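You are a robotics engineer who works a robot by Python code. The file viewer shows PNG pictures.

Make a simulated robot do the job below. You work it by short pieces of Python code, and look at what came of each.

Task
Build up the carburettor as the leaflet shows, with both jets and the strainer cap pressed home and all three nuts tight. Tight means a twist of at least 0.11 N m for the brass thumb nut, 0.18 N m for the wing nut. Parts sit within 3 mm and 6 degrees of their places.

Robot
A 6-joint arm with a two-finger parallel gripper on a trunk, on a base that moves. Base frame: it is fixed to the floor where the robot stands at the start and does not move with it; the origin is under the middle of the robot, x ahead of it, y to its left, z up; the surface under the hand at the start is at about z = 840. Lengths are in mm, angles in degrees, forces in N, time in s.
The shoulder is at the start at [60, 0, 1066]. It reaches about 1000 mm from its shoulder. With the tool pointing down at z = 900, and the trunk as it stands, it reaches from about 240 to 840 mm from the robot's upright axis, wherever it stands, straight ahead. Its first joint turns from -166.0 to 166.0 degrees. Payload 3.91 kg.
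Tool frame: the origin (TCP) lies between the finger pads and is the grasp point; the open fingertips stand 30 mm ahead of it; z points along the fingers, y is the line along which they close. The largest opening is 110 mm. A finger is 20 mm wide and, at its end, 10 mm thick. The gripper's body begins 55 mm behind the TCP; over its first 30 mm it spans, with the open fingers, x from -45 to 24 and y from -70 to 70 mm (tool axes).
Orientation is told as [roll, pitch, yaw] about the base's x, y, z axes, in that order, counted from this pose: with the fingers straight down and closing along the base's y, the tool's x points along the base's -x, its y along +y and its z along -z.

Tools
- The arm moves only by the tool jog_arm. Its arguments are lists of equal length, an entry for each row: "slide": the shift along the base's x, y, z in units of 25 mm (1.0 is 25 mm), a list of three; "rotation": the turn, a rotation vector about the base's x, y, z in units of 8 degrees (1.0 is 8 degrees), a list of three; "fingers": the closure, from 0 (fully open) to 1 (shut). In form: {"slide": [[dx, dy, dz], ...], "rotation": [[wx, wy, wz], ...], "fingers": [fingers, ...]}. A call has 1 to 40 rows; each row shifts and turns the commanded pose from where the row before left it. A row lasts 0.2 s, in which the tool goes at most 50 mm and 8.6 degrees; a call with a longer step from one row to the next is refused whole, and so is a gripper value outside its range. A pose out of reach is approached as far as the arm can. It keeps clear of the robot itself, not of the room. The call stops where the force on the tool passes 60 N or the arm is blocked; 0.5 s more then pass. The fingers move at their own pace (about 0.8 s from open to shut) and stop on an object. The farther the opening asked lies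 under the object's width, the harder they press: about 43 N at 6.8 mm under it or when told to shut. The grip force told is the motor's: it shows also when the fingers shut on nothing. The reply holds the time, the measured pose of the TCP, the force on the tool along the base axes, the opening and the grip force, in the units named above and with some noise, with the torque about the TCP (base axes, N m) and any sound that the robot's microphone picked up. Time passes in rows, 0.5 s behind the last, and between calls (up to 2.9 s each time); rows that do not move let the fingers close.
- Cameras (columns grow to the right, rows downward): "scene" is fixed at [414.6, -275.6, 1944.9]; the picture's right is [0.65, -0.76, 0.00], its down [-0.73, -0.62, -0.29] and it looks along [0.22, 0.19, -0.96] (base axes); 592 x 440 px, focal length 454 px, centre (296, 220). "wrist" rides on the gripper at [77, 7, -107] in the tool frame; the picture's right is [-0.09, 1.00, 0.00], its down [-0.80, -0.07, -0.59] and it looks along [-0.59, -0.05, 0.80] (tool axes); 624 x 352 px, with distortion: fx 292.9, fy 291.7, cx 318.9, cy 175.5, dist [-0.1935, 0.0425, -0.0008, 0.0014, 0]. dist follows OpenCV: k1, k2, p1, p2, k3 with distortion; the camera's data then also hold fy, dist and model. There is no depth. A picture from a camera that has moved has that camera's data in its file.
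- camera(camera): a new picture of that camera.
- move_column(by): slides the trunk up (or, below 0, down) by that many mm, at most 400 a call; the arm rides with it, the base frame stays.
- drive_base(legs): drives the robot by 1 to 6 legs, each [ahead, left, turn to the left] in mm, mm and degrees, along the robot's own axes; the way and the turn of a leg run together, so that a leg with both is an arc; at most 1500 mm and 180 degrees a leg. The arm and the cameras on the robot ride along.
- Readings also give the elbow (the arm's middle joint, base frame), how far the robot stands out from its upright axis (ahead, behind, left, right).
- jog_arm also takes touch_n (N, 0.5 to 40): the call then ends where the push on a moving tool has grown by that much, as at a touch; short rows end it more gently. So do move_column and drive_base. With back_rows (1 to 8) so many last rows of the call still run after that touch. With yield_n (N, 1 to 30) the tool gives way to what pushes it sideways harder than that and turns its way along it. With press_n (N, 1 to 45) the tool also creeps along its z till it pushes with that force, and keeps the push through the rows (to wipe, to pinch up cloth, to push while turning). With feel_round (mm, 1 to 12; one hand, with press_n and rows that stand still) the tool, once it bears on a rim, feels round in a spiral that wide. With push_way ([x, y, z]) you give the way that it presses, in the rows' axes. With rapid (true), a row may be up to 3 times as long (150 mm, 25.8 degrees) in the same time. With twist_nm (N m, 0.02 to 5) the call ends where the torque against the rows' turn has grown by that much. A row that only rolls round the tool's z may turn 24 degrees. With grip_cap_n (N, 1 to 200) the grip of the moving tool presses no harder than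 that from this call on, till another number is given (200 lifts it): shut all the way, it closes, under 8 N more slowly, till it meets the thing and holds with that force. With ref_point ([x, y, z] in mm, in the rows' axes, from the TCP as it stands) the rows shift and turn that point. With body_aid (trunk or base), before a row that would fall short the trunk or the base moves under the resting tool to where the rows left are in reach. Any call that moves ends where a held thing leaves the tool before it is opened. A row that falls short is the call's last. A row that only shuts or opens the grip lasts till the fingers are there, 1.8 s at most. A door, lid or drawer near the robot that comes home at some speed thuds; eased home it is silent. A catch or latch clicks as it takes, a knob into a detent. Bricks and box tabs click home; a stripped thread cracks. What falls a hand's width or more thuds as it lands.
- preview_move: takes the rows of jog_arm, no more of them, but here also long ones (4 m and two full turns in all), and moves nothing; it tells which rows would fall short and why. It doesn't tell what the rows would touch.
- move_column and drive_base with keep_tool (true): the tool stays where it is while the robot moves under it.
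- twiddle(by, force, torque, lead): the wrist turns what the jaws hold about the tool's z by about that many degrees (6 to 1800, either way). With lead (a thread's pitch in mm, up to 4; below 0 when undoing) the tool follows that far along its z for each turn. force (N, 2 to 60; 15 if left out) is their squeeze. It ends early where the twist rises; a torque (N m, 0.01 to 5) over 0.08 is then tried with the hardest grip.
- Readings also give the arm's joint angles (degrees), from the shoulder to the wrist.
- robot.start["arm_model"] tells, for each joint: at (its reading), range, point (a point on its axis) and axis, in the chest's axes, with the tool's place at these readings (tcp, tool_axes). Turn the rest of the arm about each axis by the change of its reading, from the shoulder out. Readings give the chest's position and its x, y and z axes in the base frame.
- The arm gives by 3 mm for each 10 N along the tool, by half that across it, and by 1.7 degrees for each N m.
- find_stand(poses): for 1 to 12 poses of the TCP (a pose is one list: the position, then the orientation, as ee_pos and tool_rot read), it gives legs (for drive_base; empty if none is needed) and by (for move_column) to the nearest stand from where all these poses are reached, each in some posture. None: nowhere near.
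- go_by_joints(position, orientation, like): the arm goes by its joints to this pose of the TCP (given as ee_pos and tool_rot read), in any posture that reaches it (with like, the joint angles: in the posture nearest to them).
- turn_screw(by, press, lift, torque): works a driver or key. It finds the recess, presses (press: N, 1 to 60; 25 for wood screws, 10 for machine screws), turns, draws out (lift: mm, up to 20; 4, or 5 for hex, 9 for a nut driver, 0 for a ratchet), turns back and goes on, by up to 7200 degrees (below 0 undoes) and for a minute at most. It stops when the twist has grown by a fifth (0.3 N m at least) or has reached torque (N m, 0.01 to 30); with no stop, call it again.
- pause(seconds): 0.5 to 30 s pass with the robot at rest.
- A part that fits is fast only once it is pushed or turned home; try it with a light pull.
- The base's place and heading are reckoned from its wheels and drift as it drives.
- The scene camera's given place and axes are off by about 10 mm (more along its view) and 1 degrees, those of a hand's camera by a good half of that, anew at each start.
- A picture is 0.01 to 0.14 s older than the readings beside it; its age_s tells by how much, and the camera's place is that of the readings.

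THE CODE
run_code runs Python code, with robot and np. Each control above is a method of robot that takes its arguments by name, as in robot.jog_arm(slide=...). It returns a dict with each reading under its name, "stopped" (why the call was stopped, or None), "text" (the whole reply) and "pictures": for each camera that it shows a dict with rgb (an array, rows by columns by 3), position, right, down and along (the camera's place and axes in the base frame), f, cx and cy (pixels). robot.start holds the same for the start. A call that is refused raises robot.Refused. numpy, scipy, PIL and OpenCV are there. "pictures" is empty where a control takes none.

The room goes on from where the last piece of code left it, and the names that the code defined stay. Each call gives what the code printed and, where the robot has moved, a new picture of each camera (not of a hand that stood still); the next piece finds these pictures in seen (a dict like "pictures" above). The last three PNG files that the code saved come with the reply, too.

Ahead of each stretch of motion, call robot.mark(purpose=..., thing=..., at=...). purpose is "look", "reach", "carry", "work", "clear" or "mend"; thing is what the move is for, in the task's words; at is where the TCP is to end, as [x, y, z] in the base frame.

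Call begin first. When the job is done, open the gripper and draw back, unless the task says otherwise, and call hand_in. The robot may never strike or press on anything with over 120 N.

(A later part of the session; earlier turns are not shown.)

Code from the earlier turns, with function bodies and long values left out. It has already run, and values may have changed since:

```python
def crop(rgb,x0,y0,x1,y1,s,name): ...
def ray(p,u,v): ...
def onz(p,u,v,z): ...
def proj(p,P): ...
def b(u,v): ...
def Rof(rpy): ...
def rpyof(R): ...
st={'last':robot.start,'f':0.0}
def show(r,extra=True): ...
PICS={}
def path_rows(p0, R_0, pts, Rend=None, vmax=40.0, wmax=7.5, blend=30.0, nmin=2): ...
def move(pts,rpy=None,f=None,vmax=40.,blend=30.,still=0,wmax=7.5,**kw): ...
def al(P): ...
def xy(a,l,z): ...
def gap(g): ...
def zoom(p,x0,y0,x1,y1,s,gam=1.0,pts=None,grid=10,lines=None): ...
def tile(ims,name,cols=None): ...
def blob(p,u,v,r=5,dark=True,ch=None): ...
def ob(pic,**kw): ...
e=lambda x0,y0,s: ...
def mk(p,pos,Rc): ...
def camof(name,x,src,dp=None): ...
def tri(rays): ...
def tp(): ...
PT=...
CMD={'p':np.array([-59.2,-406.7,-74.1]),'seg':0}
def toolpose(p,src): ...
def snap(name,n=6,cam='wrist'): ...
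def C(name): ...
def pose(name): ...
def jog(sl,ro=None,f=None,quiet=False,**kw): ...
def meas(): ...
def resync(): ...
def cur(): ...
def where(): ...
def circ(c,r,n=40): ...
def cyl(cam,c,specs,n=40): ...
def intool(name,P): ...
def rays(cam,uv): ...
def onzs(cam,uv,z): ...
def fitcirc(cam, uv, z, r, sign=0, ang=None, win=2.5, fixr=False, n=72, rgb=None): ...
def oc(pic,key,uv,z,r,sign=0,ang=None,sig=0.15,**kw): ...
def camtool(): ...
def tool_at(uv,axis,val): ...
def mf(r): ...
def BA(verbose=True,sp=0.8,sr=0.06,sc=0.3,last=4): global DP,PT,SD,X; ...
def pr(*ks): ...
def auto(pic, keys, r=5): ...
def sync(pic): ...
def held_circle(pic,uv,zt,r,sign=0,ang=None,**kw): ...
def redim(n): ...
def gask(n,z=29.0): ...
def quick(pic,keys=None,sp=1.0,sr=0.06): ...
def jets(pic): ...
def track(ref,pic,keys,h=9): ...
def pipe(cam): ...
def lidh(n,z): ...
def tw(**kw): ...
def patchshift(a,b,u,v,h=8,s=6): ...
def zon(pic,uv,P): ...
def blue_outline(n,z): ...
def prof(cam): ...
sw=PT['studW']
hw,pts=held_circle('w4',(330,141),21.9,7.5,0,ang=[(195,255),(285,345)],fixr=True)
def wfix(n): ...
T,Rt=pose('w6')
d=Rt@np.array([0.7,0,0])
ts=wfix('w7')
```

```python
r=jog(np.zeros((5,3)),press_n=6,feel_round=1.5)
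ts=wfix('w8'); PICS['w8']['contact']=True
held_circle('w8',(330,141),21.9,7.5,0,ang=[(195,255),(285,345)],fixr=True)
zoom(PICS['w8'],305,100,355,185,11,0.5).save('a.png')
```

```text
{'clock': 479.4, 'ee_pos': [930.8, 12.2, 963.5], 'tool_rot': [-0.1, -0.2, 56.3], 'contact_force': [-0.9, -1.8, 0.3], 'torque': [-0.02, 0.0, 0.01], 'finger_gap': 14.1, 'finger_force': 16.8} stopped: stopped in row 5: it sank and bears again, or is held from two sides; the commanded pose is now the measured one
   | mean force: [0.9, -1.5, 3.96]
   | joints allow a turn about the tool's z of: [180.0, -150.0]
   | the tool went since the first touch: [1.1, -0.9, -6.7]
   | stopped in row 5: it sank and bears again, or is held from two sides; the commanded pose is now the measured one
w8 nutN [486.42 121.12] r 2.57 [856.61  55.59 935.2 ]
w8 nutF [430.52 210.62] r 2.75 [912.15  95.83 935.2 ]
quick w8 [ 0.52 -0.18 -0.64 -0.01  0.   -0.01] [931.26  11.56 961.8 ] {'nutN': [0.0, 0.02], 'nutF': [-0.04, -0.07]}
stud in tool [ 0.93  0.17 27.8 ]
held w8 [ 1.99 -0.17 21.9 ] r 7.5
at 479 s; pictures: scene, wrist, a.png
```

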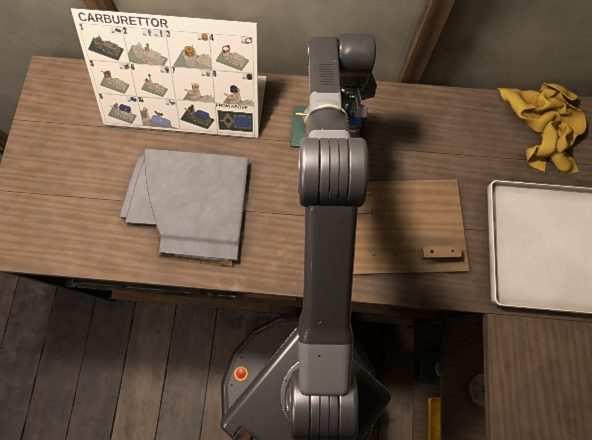

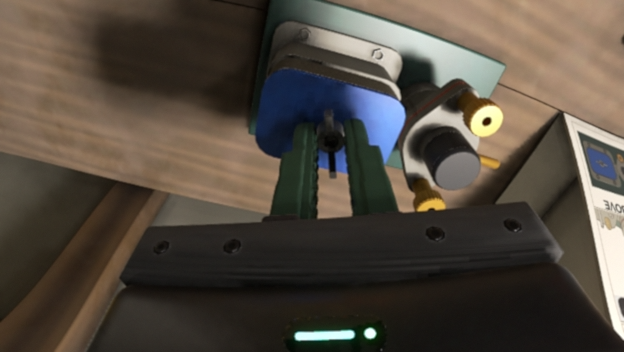

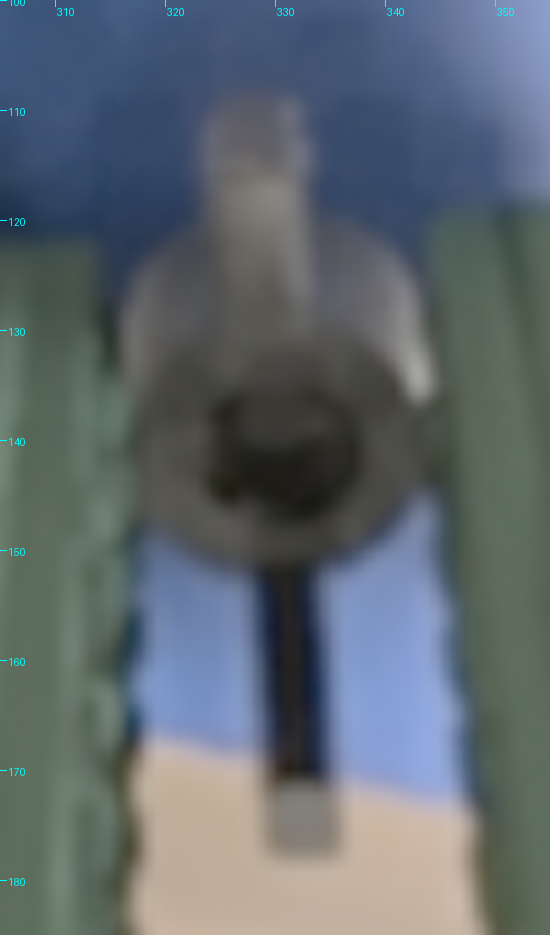

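```python
robot.mark(purpose='work',thing='wing nut',at=[931,11,957])
T,Rt=pose('w8'); ref=Rt@np.array([1.4,0,0]); ref[2]=0
HALF=[10,20,24,24,24,24,24,20,10]
ro=[[0,0,0]]+[[0,0,-a] for a in (8,16,20,22,22,22,22,20,18,10)]+[[0,0,0]]
try:
    r=jog(np.zeros((len(ro),3)),ro,press_n=4,twist_nm=0.15,ref_point=ref.tolist())
except robot.Refused as ex: print('refused',ex)
where(); p=snap('w9'); p['contact']=True
```

```text
{'clock': 482.2, 'ee_pos': [930.3, 9.3, 962.0], 'tool_rot': [-0.3, 0.1, -123.9], 'contact_force': [0.7, 3.1, 3.1], 'torque': [0.14, -0.04, 0.01], 'finger_gap': 14.1, 'finger_force': 16.8} stopped: None
   | joints allow a turn about the tool's z of: [0.0, -330.0]
meas [930.67  10.48 961.33] [  -0.35    0.16 -123.91] cmd [930.67  10.48 961.33] [  -0.35    0.16 -123.91]
at 482 s; pictures: scene, wrist
```

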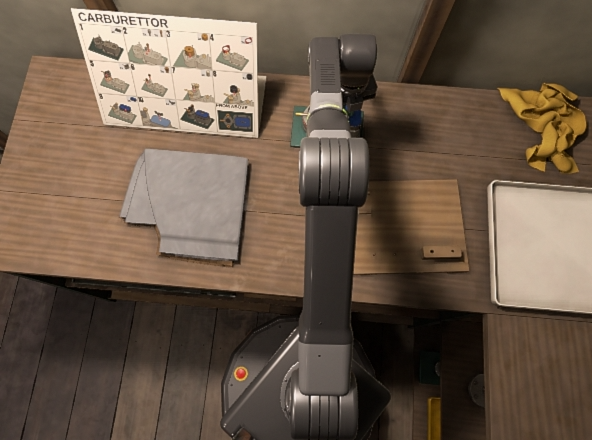

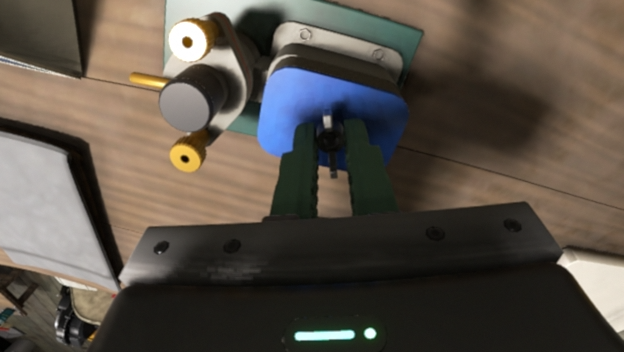

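```python
oc('w9','nutN',proj(C('w9'),PT['nutN'])[0],935.2,2.55,1,win=4); oc('w9','nutF',proj(C('w9'),PT['nutF'])[0],935.2,2.5,1,win=4); quick('w9'); print(intool('w9',sw),pose('w9')[0])
axis=(pose('w9')[0]+pose('w8')[0])/2; print('axis',axis)
def back(shift=(0,0,0),ang=180):
    prof_=np.array(HALF,float)*ang/180
    sl=[list(shift),[0,0,0]]+[[0,0,0]]*len(prof_); ro=[[0,0,0]]*2+[[0,0,a] for a in prof_]
    fs=[st['f'] if not np.any(shift) else gap(30),gap(48)]+[gap(48)]*len(prof_)
    if not np.any(shift): sl,ro,fs=sl[1:],ro[1:],fs[1:]
    return jog(sl,ro,f=fs,quiet=True,grip_cap_n=200)
def wlook(n):
    snap(n); oc(n,'nutN',proj(C(n),PT['nutN'])[0],935.2,2.55,1,win=4)
    try: oc(n,'nutF',proj(C(n),PT['nutF'])[0],935.2,2.5,1,win=4,sig=.5)
    except Exception: pass
    quick(n); return pose(n)[0]
d=axis-pose('w9')[0]; d[2]=0.8
r=back(d); show(r)
T=wlook('w10'); print(T-axis)
zoom(PICS['w10'],270,90,400,200,8,0.6).save('a.png')
```

```text
w9 nutN [184.45 158.52] r 2.51 [857.15  55.44 935.2 ]
w9 nutF [186.83  41.8 ] r 2.59 [912.2   95.21 935.2 ]
quick w9 [ 0.46 -0.49  0.4  -0.    0.    0.  ] [931.13   9.99 961.73] {'nutN': [0.0, 0.02], 'nutF': [0.0, -0.02]}
[ 0.45 -0.68 27.73] [931.13   9.99 961.73]
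axis [931.2   10.77 961.76]
{'clock': 485.2, 'ee_pos': [929.9, 10.2, 961.4], 'tool_rot': [-0.3, -0.1, 56.4], 'contact_force': [0.7, -0.8, 0.4], 'torque': [-0.01, 0.0, -0.02], 'finger_gap': 48.0, 'finger_force': 0.1} stopped: None
   | joints allow a turn about the tool's z of: [180.0, -150.0]
w10 nutN [486.44 126.38] r 2.58 [856.65  56.05 935.2 ]
w10 nutF [429.1  214.39] r 2.53 [912.81  95.57 935.2 ]
quick w10 [ 0.41 -0.3  -0.96  0.   -0.01  0.02] [929.82   9.75 960.72] {'nutN': [-0.06, -0.02], 'nutF': [1.03, 0.23]}
[-1.37 -1.03 -1.04]
at 485 s; pictures: scene, wrist, a.png
```

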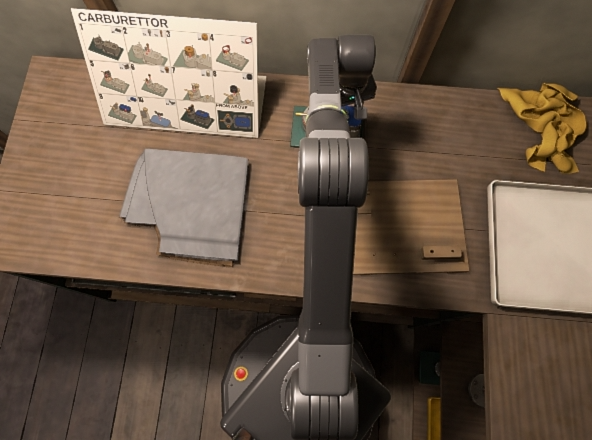

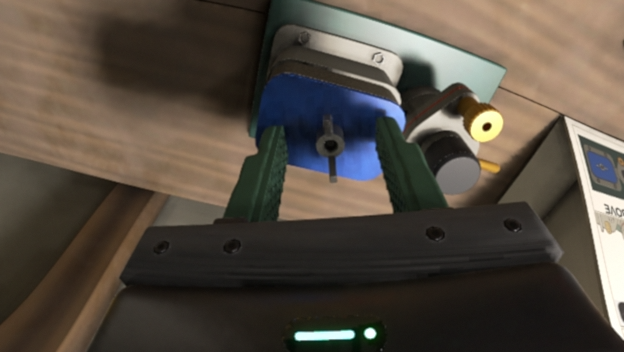

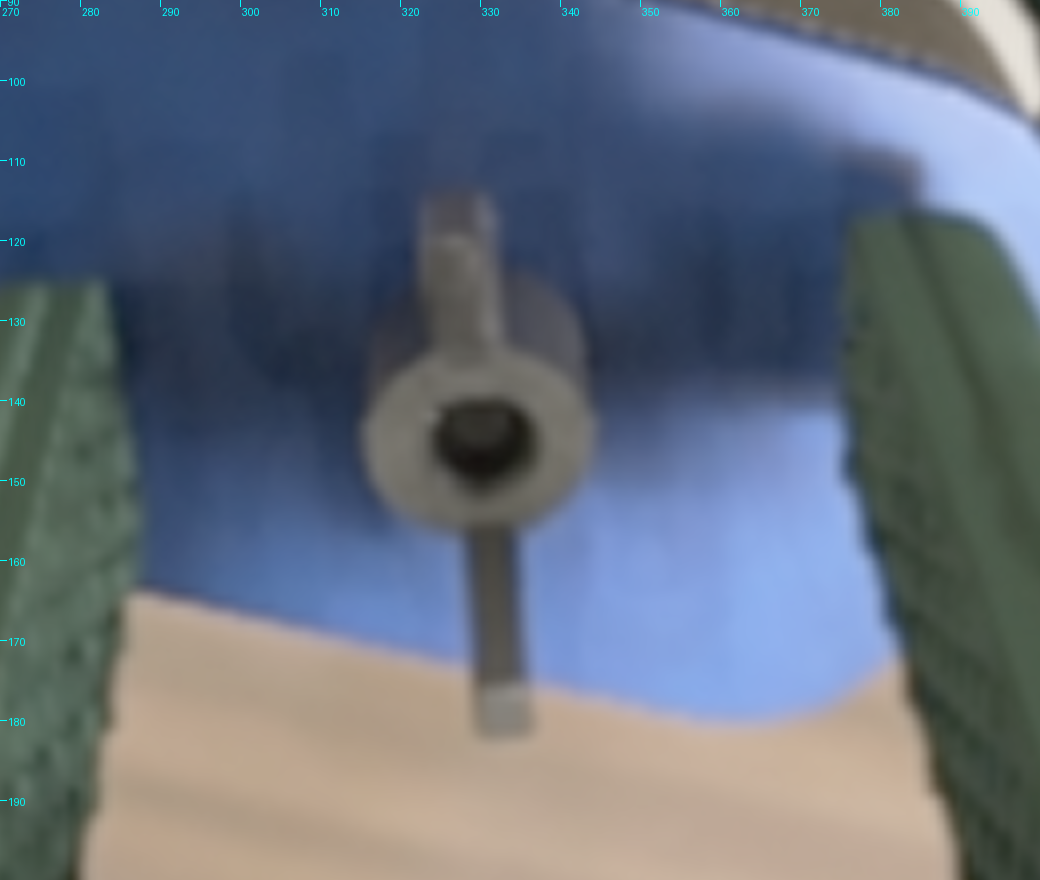

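```python
import inspect
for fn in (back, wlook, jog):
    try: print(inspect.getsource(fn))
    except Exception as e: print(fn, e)
print(HALF, axis, sw)
print(cur())
t=wlook('w_s1')
print(t)
from PIL import Image
Image.fromarray(PICS['w_s1']['rgb']).resize((1248,704),Image.LANCZOS).save('w_s1.png')
```

```text
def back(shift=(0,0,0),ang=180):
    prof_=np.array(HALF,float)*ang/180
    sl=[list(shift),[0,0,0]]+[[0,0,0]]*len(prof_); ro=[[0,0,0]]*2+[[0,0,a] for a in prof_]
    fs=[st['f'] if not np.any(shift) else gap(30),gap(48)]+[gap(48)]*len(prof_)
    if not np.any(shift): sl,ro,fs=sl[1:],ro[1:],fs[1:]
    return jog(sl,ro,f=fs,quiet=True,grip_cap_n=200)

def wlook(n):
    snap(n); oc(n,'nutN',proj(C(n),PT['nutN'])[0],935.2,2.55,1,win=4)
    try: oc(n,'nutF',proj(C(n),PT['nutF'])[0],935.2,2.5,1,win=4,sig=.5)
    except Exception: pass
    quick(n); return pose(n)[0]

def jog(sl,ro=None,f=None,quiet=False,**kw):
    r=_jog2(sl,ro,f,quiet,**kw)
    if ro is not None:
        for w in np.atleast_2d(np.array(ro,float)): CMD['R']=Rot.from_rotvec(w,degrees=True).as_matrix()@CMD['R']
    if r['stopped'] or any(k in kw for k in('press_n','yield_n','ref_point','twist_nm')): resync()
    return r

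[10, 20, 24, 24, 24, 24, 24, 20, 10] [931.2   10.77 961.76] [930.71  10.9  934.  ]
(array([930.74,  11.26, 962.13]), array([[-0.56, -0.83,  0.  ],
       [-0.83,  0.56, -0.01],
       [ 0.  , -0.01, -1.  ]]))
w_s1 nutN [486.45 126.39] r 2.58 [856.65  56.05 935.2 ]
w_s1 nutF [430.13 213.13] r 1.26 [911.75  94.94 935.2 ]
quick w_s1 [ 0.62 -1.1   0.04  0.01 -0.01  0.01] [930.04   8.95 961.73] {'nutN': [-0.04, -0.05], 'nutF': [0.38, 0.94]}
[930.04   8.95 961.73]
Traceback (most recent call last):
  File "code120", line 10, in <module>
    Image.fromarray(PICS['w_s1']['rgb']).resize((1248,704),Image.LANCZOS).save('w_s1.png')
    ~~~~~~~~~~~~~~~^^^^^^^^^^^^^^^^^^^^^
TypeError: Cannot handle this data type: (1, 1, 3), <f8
at 485 s; pictures: none, as the robot has not moved
```

```python
im=np.clip(PICS['w_s1']['rgb'],0,255).astype('uint8')
Image.fromarray(im).resize((1248,704),Image.LANCZOS).save('w_s1.png')
print(st)
```

```text
{'last': {'stopped': None, 'text': "clock: 485.2\nee_pos: [929.9, 10.2, 961.4]\ntool_rot: [-0.3, -0.1, 56.4]\ncontact_force: [0.7, -0.8, 0.4]\ntorque: [-0.01, 0.0, -0.02]\nfinger_gap: 48.0\nfinger_force: 0.1\njoint angles: [-39.9, 58.3, 0.0, 51.1, -0.3, 70.2, -16.2]\nelbow: [636.4, -153.1, 1335.9]\njoints allow a turn about the tool's z of: [180.0, -150.0]\ntrunk travel left (down, up): [-481.0, 59.0]\nrobot x, y, heading: [317.0, -367.7, 0.1]\nstands out: [672.0, 280.0, 481.0, 280.0]\nchest position: [319.2, -367.1, 1066.0]\nchest axes: [[1.0, 0.0027, -0.0015], [-0.0027, 1.0, -0.0015], [0.0015, 0.0015, 1.0]]", 'clock': 485.2, 'ee_pos': [929.9, 10.2, 961.4], 'tool_rot': [-0.3, -0.1, 56.4], 'contact_force': [0.7, -0.8, 0.4], 'torque': [-0.01, 0.0, -0.02], 'finger_gap': 48.0, 'finger_force': 0.1, 'joint angles': [-39.9, 58.3, 0.0, 51.1, -0.3, 70.2, -16.2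], 'elbow': [636.4, -153.1, 1335.9], "joints allow a turn about the tool's z of": [180.0, -150.0], 'trunk travel left (down, up)': [-481.0, 59.0], 'robot x, y, heading': [317.0, -367.7, 0.1], 'stands out': [672.0, 280.0, 481.0, 280.0], 'chest position': [319.2, -367.1, 1066.0], 'chest axes': [[1.0, 0.0027, -0.0015], [-0.0027, 1.0, -0.0015], [0.0015, 0.0015, 1.0]], 'pictures': {}}, 'f': 0.5636363636363637}
at 485 s; pictures: w_s1.png
```

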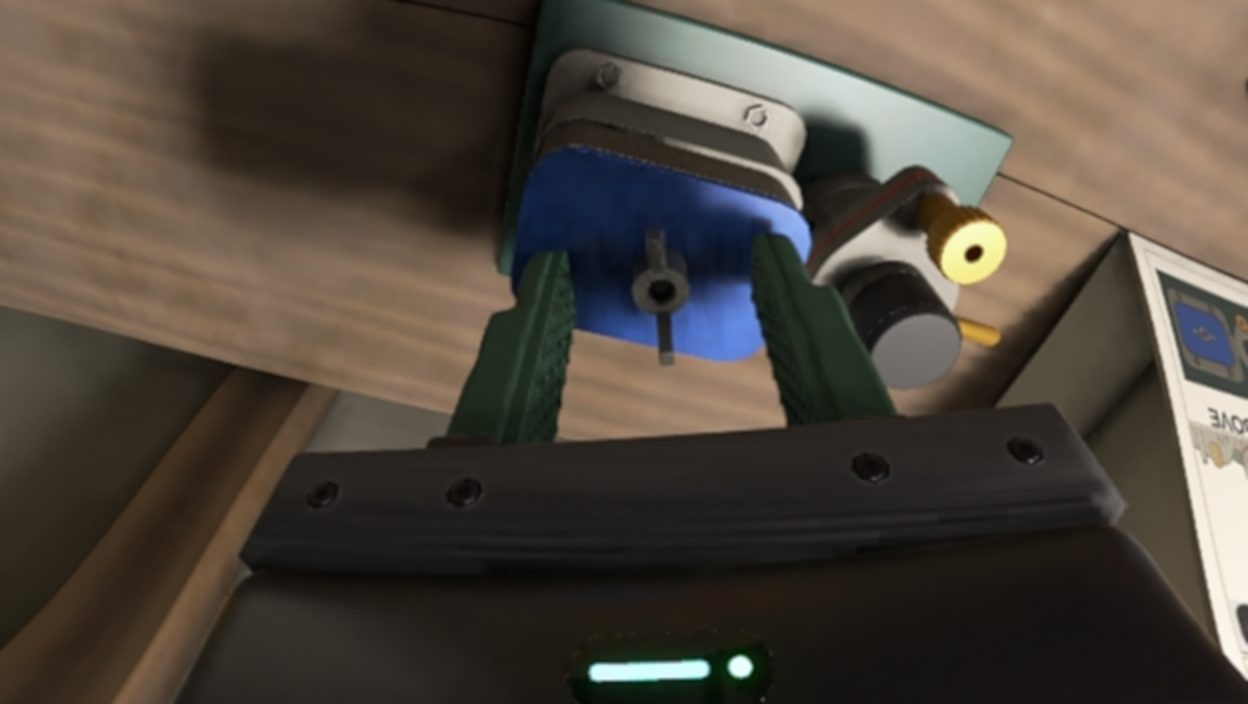

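```python
robot.mark(purpose='work',thing='wing nut',at=[931.0,10.8,961.0])
def stroke(shift=(0,0,0),cap=12,tw=0.1,quiet=False):
    sl=[list(shift)]+[[0,0,0]]; 
    if not np.any(shift): sl=sl[1:]
    r0=jog(sl,None,f=[gap(40),1][-len(sl):],quiet=True,grip_cap_n=cap)
    print('grip',r0['ee_pos'],r0['tool_rot'],r0['contact_force'],r0['torque'],r0['finger_gap'],r0['finger_force'])
    r=jog([[0,0,0]]*len(HALF),[[0,0,-a] for a in HALF],f=1,quiet=True,twist_nm=tw)
    print('turn',r['stopped'],r['ee_pos'],r['tool_rot'],r['contact_force'],r['torque'],r['finger_gap'],r['finger_force'],[l for l in r['text'].split('\n') if 'heard' in l])
    return r
r=stroke((0.8,0.8,0))
t=wlook('w_s2')
im=np.clip(PICS['w_s2']['rgb'],0,255).astype('uint8')
Image.fromarray(im).resize((1248,704),Image.LANCZOS).save('w_s2.png')
```

```text
grip [931.1, 11.4, 961.1] [0.0, -0.2, 56.6] [0.3, -0.9, 0.9] [0.03, -0.02, 0.02] 14.4 8.5
turn None [931.5, 12.0, 961.2] [0.0, -0.3, -123.8] [1.7, 2.9, 0.6] [0.1, 0.02, 0.04] 13.7 10.8 []
w_s2 nutN [183.93 162.1 ] r 2.53 [856.46  55.51 935.2 ]
w_s2 nutF [186.05  45.6 ] r 2.63 [911.73  95.31 935.2 ]
quick w_s2 [ 0.74 -0.6  -0.04 -0.   -0.    0.01] [931.89  11.38 960.31] {'nutN': [0.03, 0.01], 'nutF': [-0.15, -0.13]}
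at 490 s; pictures: scene, wrist, w_s2.png
```

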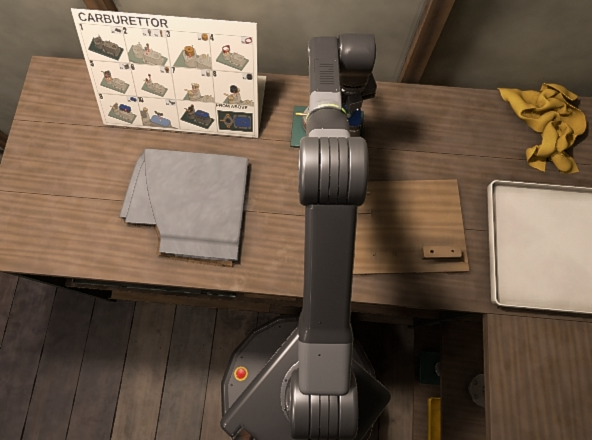

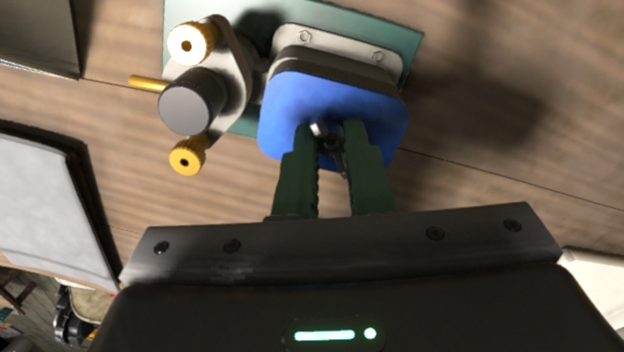

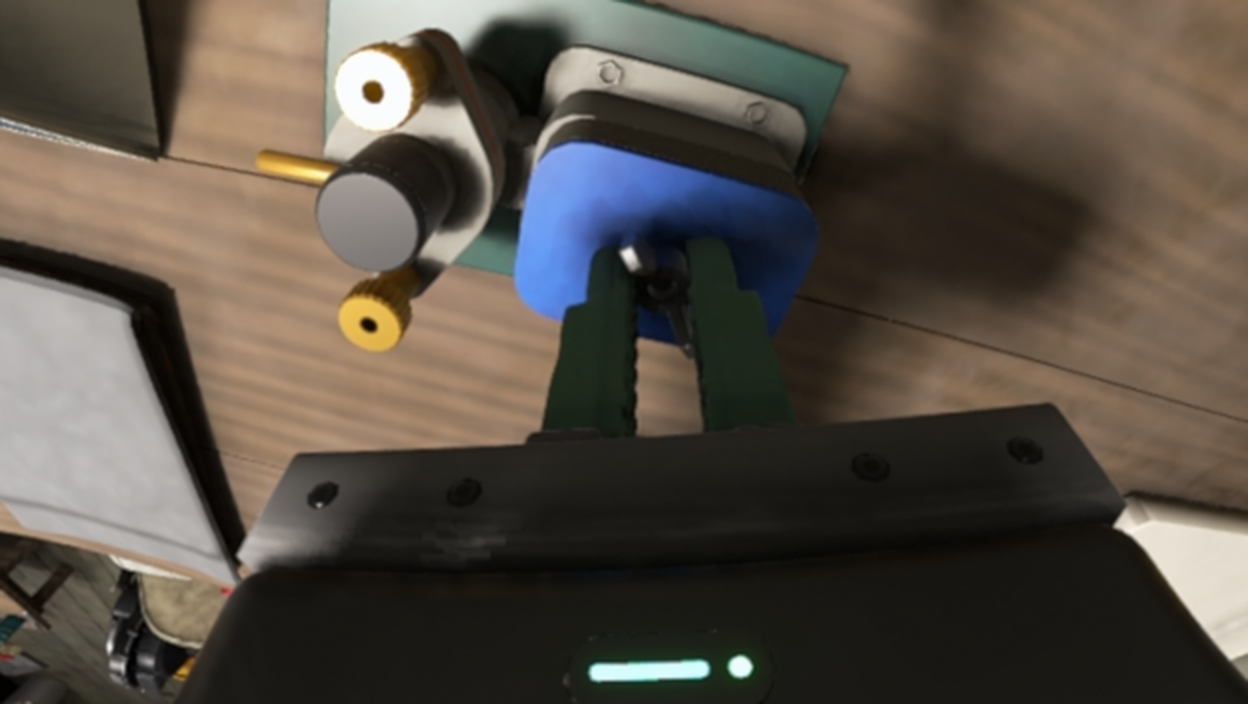

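```python
r=back((-0.2,-0.4,-0.4),180)
print(r['ee_pos'],r['tool_rot'],r['contact_force'],r['torque'])
t=wlook('w_s3')
ims=[zoom(PICS[n],300,105,365,190,8,0.6) for n in('w_s1','w_s2','w_s3')]
tile(ims,'wz.png',3)
```

```text
[930.2, 10.9, 961.0] [-0.2, -0.3, 56.4] [0.6, -1.0, -0.1] [-0.01, -0.02, 0.01]
w_s3 nutN [489.47 123.31] r 2.55 [856.01  55.28 935.2 ]
w_s3 nutF [431.55 213.22] r 1.49 [912.2   95.48 935.2 ]
quick w_s3 [ 0.99  0.58 -1.15 -0.   -0.01  0.01] [931.64  11.26 959.21] {'nutN': [-0.05, 0.02], 'nutF': [0.61, -0.23]}
at 493 s; pictures: scene, wrist, wz.png
```

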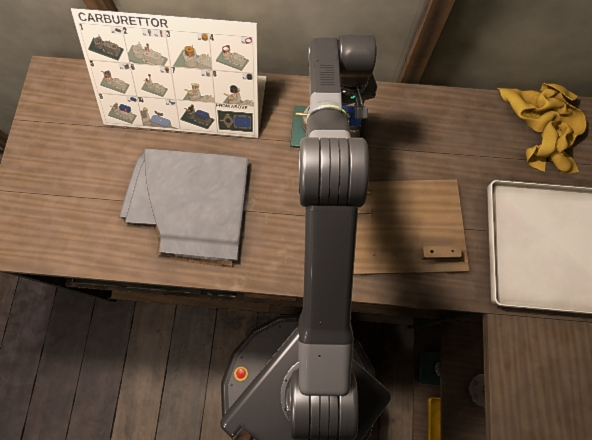

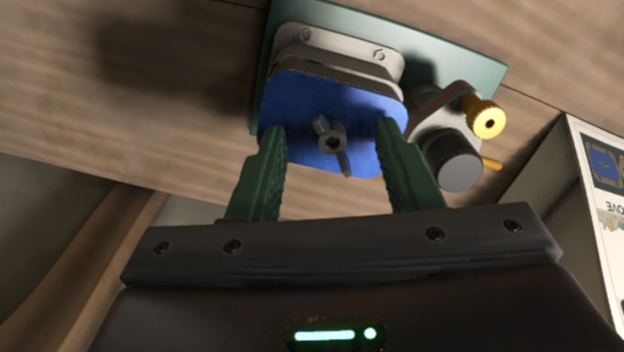

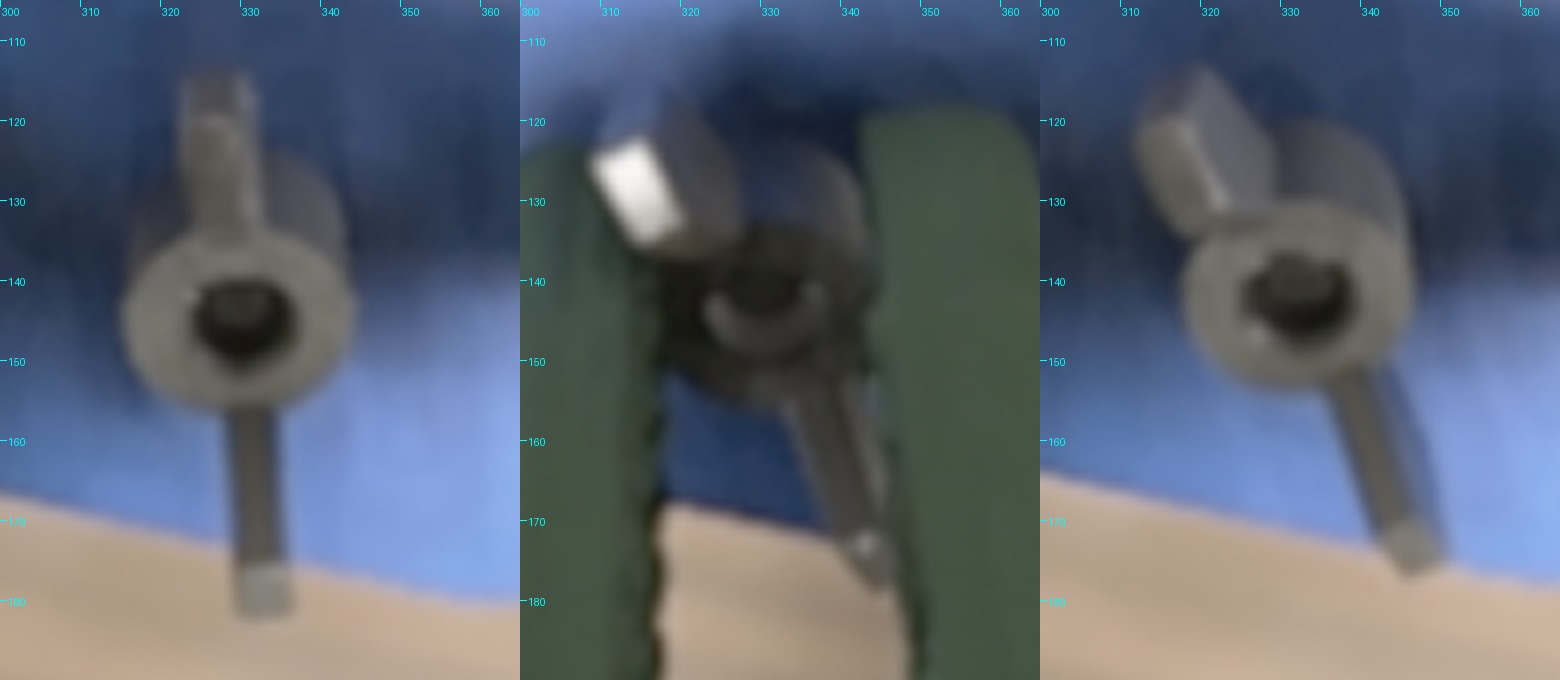

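```python
r=stroke()
r=back((0,-0.2,-0.4),180)
r=stroke()
r=back((0,0,-0.4),180)
print(r['ee_pos'],r['tool_rot'],r['contact_force'],r['torque'])
t=wlook('w_s5')
ims=[zoom(PICS[n],300,105,365,190,8,0.6) for n in('w_s1','w_s3','w_s5')]
tile(ims,'wz.png',3)
```

```text
grip [932.6, 10.7, 960.8] [-0.2, -0.4, 56.3] [-0.7, 2.3, 0.7] [0.06, -0.03, -0.01] 13.6 8.9
turn None [932.4, 10.2, 960.3] [0.0, -0.5, -124.0] [2.5, 2.4, -0.1] [0.05, -0.03, 0.05] 13.5 8.5 []
grip [930.4, 10.0, 960.2] [-0.2, -0.3, 56.1] [1.9, 1.5, 0.0] [0.02, -0.02, 0.01] 13.6 8.7
turn None [930.3, 11.1, 960.3] [0.0, 0.0, -123.4] [3.5, 5.5, 0.2] [0.14, -0.07, 0.04] 13.6 8.8 []
[930.5, 9.1, 960.3] [0.0, -0.3, 56.6] [0.6, 0.4, 0.3] [-0.01, -0.01, 0.02]
w_s5 nutN [488.72 127.76] r 2.55 [857.11  55.39 935.2 ]
w_s5 nutF [430.31 214.84] r 3.05 [912.84  94.09 935.2 ]
quick w_s5 [ 0.12 -0.28 -0.13  0.01 -0.01  0.02] [930.68   8.86 959.53] {'nutN': [-0.07, -0.04], 'nutF': [1.25, 0.74]}
at 510 s; pictures: scene, wrist, wz.png
```

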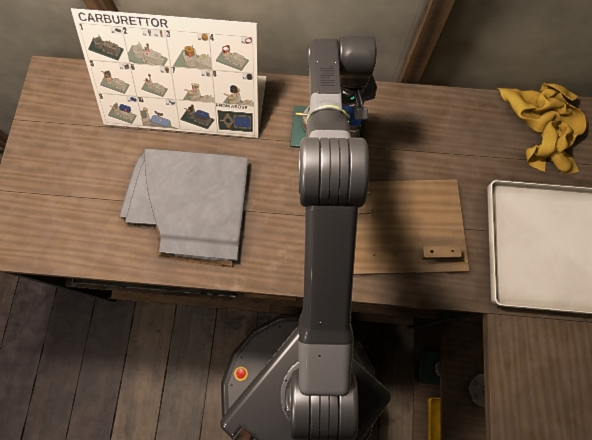

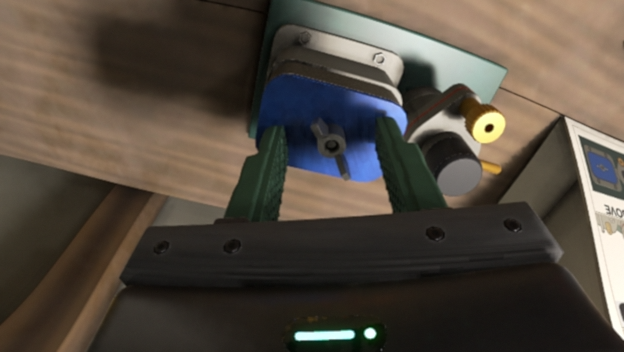

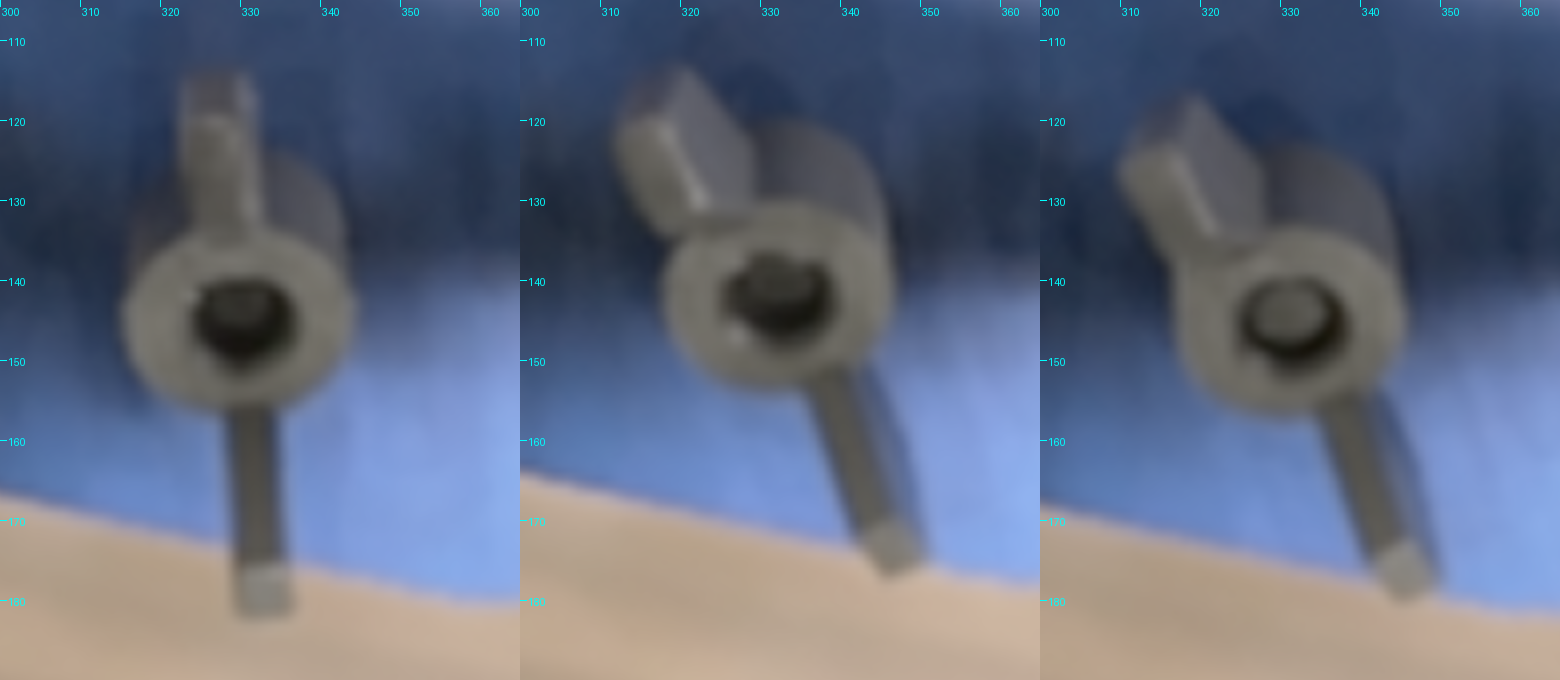

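```python
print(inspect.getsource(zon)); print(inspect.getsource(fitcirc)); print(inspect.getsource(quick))
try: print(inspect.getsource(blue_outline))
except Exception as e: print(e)
for n,uv in (('w_s1',(330.0,145.0)),('w_s3',(332.3,142.0)),('w_s5',(331.2,145.2))):
    print(n,zon(C(n),uv,sw),zon(C(n),uv,axis))
ims=[zoom(PICS[n],310,115,352,165,14,0.6) for n in('w_s1','w_s3','w_s5')]
tile(ims,'wz.png',3)
```

```text
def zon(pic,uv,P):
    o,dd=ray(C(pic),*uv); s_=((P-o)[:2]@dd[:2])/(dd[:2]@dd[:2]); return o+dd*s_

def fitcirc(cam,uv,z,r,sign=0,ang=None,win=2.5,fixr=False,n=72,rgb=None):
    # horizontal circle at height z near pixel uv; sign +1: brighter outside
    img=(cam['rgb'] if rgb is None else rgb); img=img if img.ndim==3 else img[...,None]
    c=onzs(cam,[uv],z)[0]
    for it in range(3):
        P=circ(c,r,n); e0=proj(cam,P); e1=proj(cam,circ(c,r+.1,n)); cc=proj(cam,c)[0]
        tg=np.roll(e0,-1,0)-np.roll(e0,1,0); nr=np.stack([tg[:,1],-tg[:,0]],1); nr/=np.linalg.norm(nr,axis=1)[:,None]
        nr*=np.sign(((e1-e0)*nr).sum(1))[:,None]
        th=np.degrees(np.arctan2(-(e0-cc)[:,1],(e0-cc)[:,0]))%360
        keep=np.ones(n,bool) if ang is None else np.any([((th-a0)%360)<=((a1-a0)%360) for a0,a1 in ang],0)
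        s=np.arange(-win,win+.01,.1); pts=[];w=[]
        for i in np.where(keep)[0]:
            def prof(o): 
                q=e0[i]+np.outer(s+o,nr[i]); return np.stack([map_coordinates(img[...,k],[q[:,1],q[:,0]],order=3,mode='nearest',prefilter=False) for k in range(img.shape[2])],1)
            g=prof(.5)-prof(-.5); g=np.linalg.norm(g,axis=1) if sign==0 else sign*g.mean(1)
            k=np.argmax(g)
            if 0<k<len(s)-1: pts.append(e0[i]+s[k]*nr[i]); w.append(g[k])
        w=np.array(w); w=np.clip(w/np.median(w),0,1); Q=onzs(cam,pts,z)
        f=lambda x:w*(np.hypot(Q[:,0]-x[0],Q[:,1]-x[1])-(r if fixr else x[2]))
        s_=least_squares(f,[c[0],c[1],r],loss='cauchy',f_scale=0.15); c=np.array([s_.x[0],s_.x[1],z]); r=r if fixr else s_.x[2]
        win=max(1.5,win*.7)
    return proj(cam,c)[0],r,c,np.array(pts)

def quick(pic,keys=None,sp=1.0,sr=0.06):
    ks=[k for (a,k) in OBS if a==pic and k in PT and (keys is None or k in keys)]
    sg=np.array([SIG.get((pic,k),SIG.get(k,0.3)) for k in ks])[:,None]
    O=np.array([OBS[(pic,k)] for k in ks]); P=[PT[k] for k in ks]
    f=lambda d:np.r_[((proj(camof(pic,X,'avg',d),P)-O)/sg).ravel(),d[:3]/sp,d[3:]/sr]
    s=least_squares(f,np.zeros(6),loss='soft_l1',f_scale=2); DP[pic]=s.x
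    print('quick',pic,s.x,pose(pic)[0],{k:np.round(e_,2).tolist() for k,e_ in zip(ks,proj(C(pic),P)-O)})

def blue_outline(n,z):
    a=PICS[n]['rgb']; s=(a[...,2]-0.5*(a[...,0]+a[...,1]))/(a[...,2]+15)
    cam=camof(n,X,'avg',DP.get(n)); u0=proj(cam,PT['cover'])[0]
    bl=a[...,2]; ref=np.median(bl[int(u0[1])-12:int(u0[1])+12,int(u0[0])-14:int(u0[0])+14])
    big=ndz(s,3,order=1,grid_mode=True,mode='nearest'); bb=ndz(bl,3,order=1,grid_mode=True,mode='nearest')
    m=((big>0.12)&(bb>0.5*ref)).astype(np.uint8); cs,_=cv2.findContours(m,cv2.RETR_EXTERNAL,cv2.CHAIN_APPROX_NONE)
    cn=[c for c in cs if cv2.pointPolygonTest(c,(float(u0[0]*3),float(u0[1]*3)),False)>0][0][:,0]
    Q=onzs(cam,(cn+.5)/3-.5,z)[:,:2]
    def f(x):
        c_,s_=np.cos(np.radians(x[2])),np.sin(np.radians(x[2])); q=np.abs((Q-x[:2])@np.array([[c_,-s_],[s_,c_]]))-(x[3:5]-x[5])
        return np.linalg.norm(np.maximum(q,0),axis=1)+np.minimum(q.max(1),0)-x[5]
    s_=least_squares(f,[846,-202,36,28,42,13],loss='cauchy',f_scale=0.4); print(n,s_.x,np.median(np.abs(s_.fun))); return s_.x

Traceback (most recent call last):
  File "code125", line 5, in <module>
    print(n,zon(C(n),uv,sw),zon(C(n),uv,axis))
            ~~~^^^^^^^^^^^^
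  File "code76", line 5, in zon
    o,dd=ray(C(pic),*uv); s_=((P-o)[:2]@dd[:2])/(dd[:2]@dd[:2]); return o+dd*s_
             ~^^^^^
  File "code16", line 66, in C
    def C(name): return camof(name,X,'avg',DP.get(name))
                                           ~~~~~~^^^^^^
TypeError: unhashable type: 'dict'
at 510 s; pictures: none, as the robot has not moved
```

```python
for n,uv in (('w_s1',(330.0,145.0)),('w_s3',(332.3,142.0)),('w_s5',(331.2,145.2))):
    print(n,zon(n,uv,sw),zon(n,uv,axis))
    a=fitcirc(C(n),uv,939.0,7.5,sign=0,ang=[(150,260),(320,60)],win=2.0); print('  hub',a[:3], zon(n,a[0],axis))
    a=fitcirc(C(n),uv,939.0,3.4,sign=1,win=2.0); print('  hole',a[:3], zon(n,a[0],axis))
ims=[zoom(PICS[n],310,115,352,165,14,0.6) for n in('w_s1','w_s3','w_s5')]
tile(ims,'wz.png',3)
```

```text
w_s1 [931.54  10.29 937.54] [931.65  10.44 937.23]
  hub (array([329.84, 145.57]), np.float64(7.542570522600903), array([931.31,   9.82, 939.  ])) [931.72  10.38 937.82]
  hole (array([330.57, 145.38]), np.float64(3.5905217978402924), array([930.94,   9.96, 939.  ])) [931.41  10.62 937.64]
w_s3 [930.42  11.11 936.96] [930.52  11.25 936.66]
  hub (array([332.27, 142.45]), np.float64(7.371724574888349), array([929.9 ,  10.34, 939.  ])) [930.54  11.24 937.12]
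  hole (array([332.51, 142.67]), np.float64(3.7011623369924975), array([929.89,  10.52, 939.  ])) [930.44  11.3  937.36]
w_s5 [931.4   10.41 936.24] [931.5   10.56 935.95]
  hub (array([331.17, 145.75]), np.float64(7.4373254380118405), array([930.67,   9.32, 939.  ])) [931.53  10.54 936.52]
  hole (array([331.52, 145.66]), np.float64(3.79406265838446), array([930.49,   9.39, 939.  ])) [931.38  10.65 936.44]
at 510 s; pictures: wz.png
```

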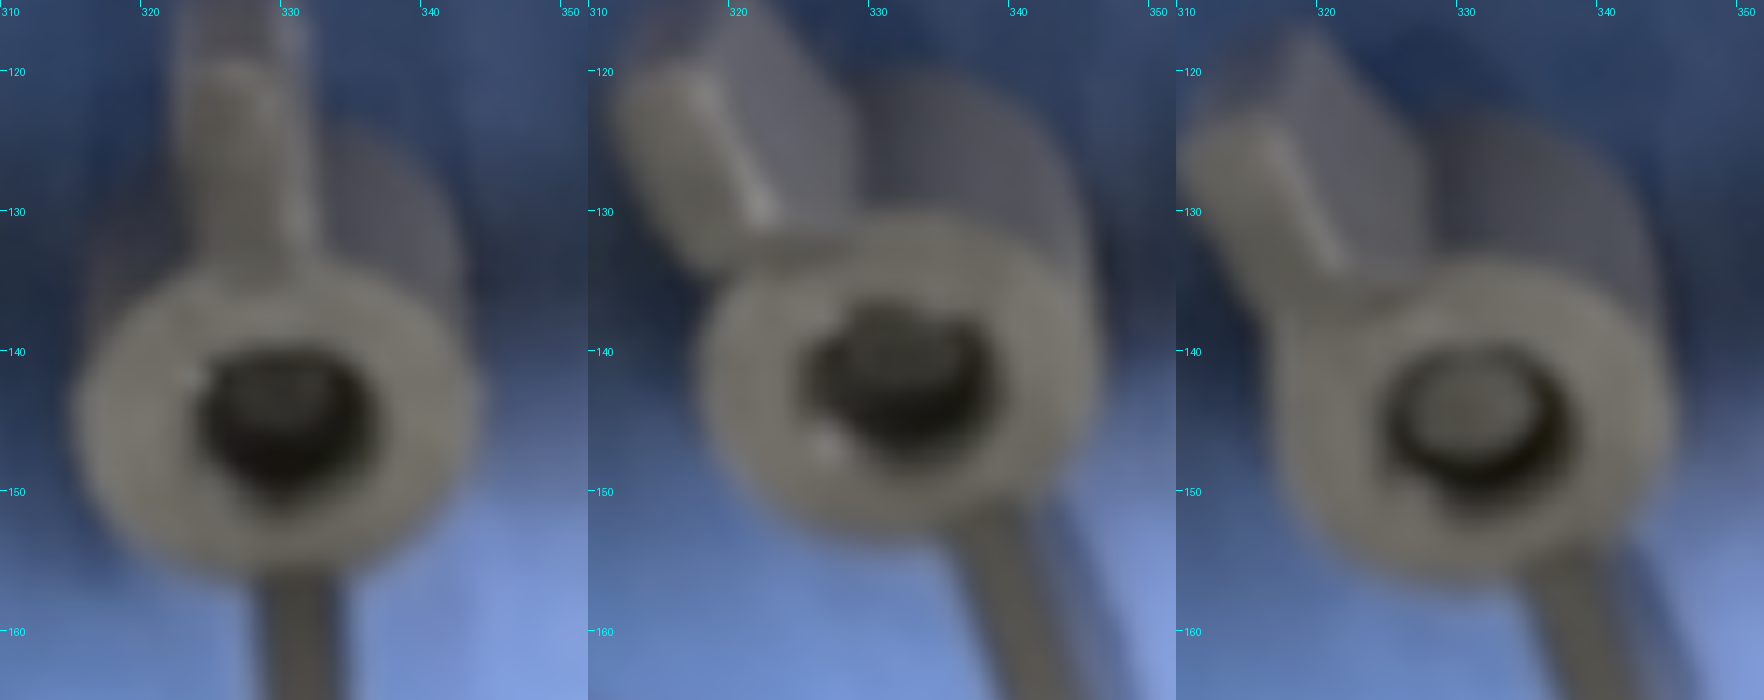

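```python
SLOW=[6]+[12]*14+[6]
def rep(tag,r): print(tag,r['stopped'],r['ee_pos'],r['tool_rot'],r['contact_force'],r['torque'],r['finger_gap'],r['finger_force'],[l for l in r['text'].split('\n') if 'heard' in l])
r=jog([[.1,.2,-.3]]*3+[[0,0,0]],[[0,0,8],[0,0,8],[0,0,8],[0,0,0]],f=[gap(42),gap(34),gap(26),1],quiet=True,grip_cap_n=25); rep('grip',r)
r=jog([[0,0,0]]*len(SLOW),[[0,0,-a] for a in SLOW],f=1,quiet=True,twist_nm=0.09); rep('turn',r)
snap('w_s6')
tile([zoom(PICS['w_s6'],290,100,375,195,8,0.6)],'wz.png',1)
```

```text
grip None [929.0, 11.6, 959.6] [-0.2, -0.4, 80.5] [2.6, 1.4, 0.2] [0.08, 0.02, 0.01] 13.9 24.6 []
turn None [929.0, 11.1, 959.1] [-0.1, -0.5, -99.7] [3.0, 1.6, -0.5] [0.05, -0.03, 0.02] 13.9 23.8 []
at 515 s; pictures: scene, wrist, wz.png
```

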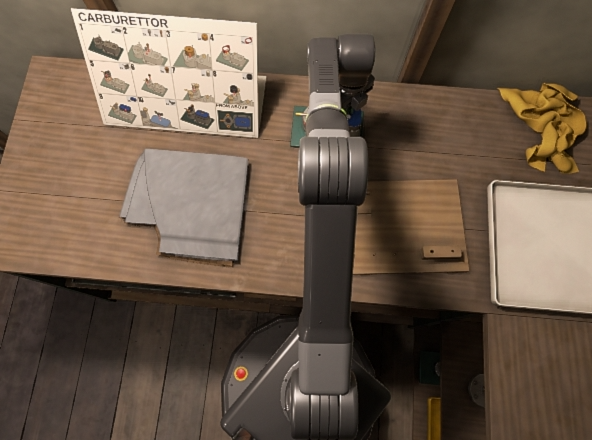

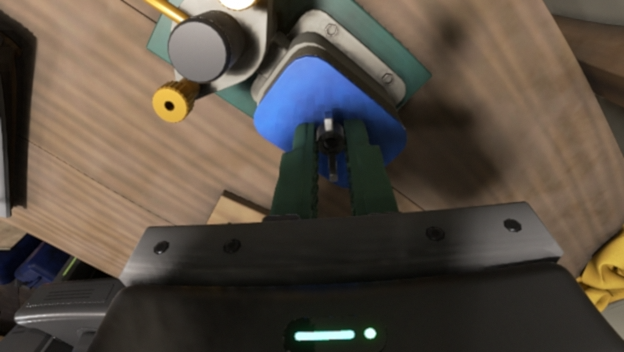

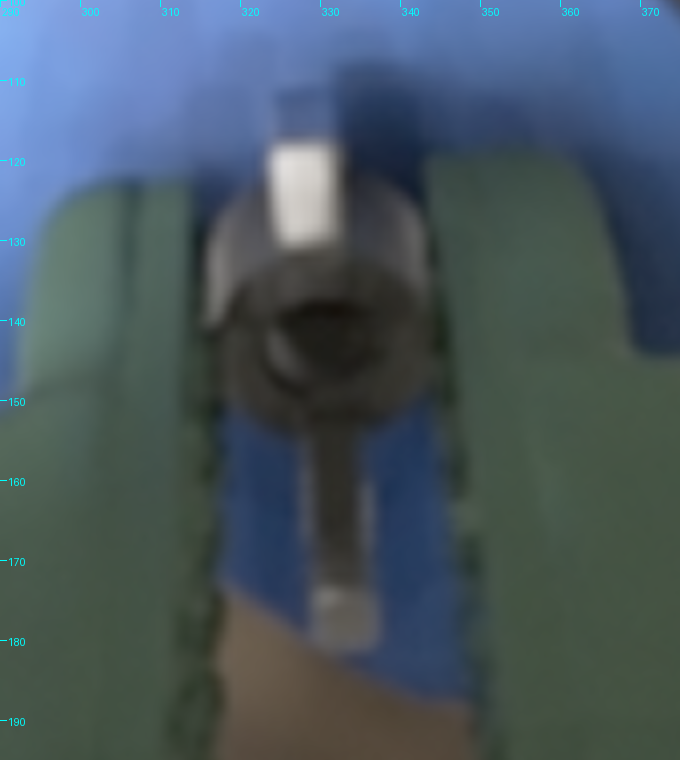

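```python
def stroke2(shift):
    back(shift,180)
    r=jog([[0,0,0]],None,f=1,quiet=True,grip_cap_n=25); rep('grip',r)
    r=jog([[0,0,0]]*len(SLOW),[[0,0,-a] for a in SLOW],f=1,quiet=True,twist_nm=0.09); rep('turn',r)
    return r
sh=(0.6,0.2,-0.4)
for i in range(3):
    r=stroke2(sh)
    if r['stopped'] or abs(r['torque'][2])>0.08: break
    F=np.array(r['contact_force'])-(0.6,-0.5,0); sh=(np.clip(F[0]*.12,-.6,.6),np.clip(F[1]*.12,-.6,.6),-0.45)
snap('w_s7')
tile([zoom(PICS['w_s7'],290,100,375,195,8,0.6)],'wz.png',1)
```

```text
grip None [930.8, 9.7, 958.6] [0.1, -0.3, 80.5] [-1.2, 1.4, 0.1] [0.0, 0.03, 0.0] 13.9 22.1 []
turn None [930.9, 9.8, 958.1] [-0.2, -0.2, -99.6] [0.6, 0.8, -0.4] [0.02, -0.05, -0.04] 13.9 22.0 []
grip None [932.2, 10.7, 958.5] [-0.2, -0.7, 80.5] [1.8, 2.4, -0.4] [0.03, 0.03, 0.01] 14.0 23.8 []
turn None [931.4, 9.1, 958.2] [-0.2, -0.6, -100.0] [0.3, -4.4, -0.7] [-0.02, -0.03, -0.01] 14.0 23.9 []
grip None [930.2, 11.6, 959.0] [0.2, -0.3, 80.3] [2.3, 1.5, -0.3] [0.06, -0.02, -0.03] 14.0 23.4 []
turn None [930.2, 11.5, 958.5] [-0.1, -0.1, -99.9] [-0.2, 4.1, -0.1] [0.04, 0.02, 0.01] 14.0 24.3 []
at 541 s; pictures: scene, wrist, wz.png
```

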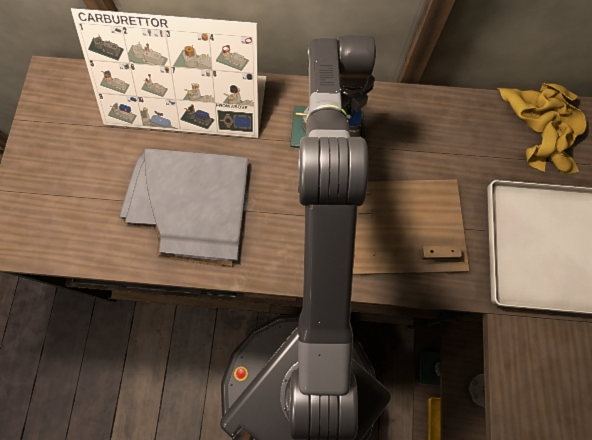

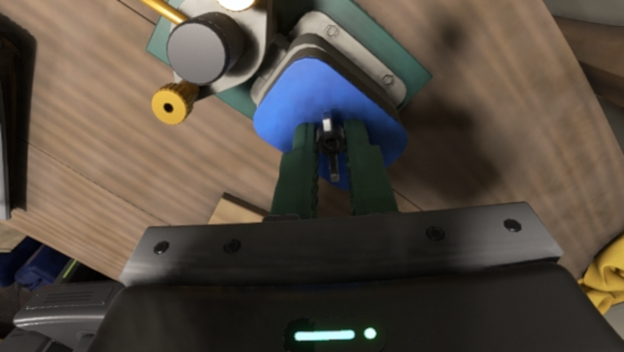

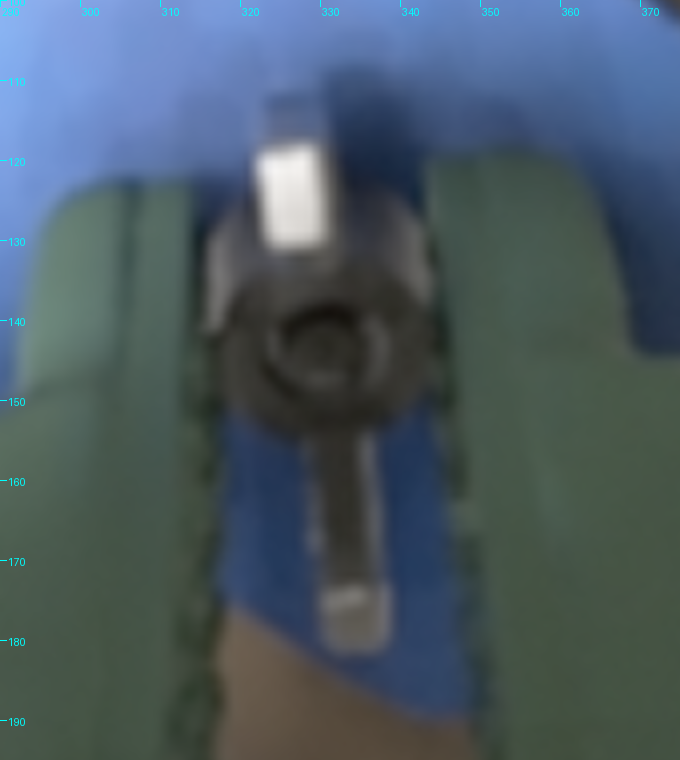

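```python
for i in range(2):
    r=stroke2((0,0.15,-0.55))
    if r['stopped'] or abs(r['torque'][2])>0.08: break
print(r['text'])
snap('w_s8')
tile([zoom(PICS['w_s8'],290,100,375,195,8,0.6)],'wz.png',1)
```

```text
grip None [932.0, 9.5, 956.6] [0.2, -0.4, 80.4] [-4.2, -1.7, 1.0] [-0.06, 0.07, 0.0] 14.2 21.8 []
turn stopped in row 6: the torque grew by the amount asked; the commanded pose is now the measured one [930.2, 10.5, 956.7] [0.0, -0.1, 30.1] [-1.5, 0.5, -0.2] [0.05, 0.02, -0.11] 13.0 23.7 []
clock: 548.2
ee_pos: [930.2, 10.5, 956.7]
tool_rot: [0.0, -0.1, 30.1]
contact_force: [-1.5, 0.5, -0.2]
torque: [0.05, 0.02, -0.11]
finger_gap: 13.0
finger_force: 23.7
joint angles: [-39.8, 58.8, 0.0, 50.9, 0.0, 70.1, 9.9]
elbow: [639.2, -149.4, 1331.3]
joints allow a turn about the tool's z of: [160.0, -180.0]
trunk travel left (down, up): [-481.0, 59.0]
robot x, y, heading: [317.0, -367.7, -0.0]
stands out: [664.0, 280.0, 481.0, 280.0]
chest position: [318.4, -366.6, 1067.1]
chest axes: [[1.0, 0.0025, -0.0013], [-0.0025, 1.0, -0.0015], [0.0013, 0.0015, 1.0]]
stopped in row 6: the torque grew by the amount asked; the commanded pose is now the measured one
at 548 s; pictures: scene, wrist, wz.png
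```

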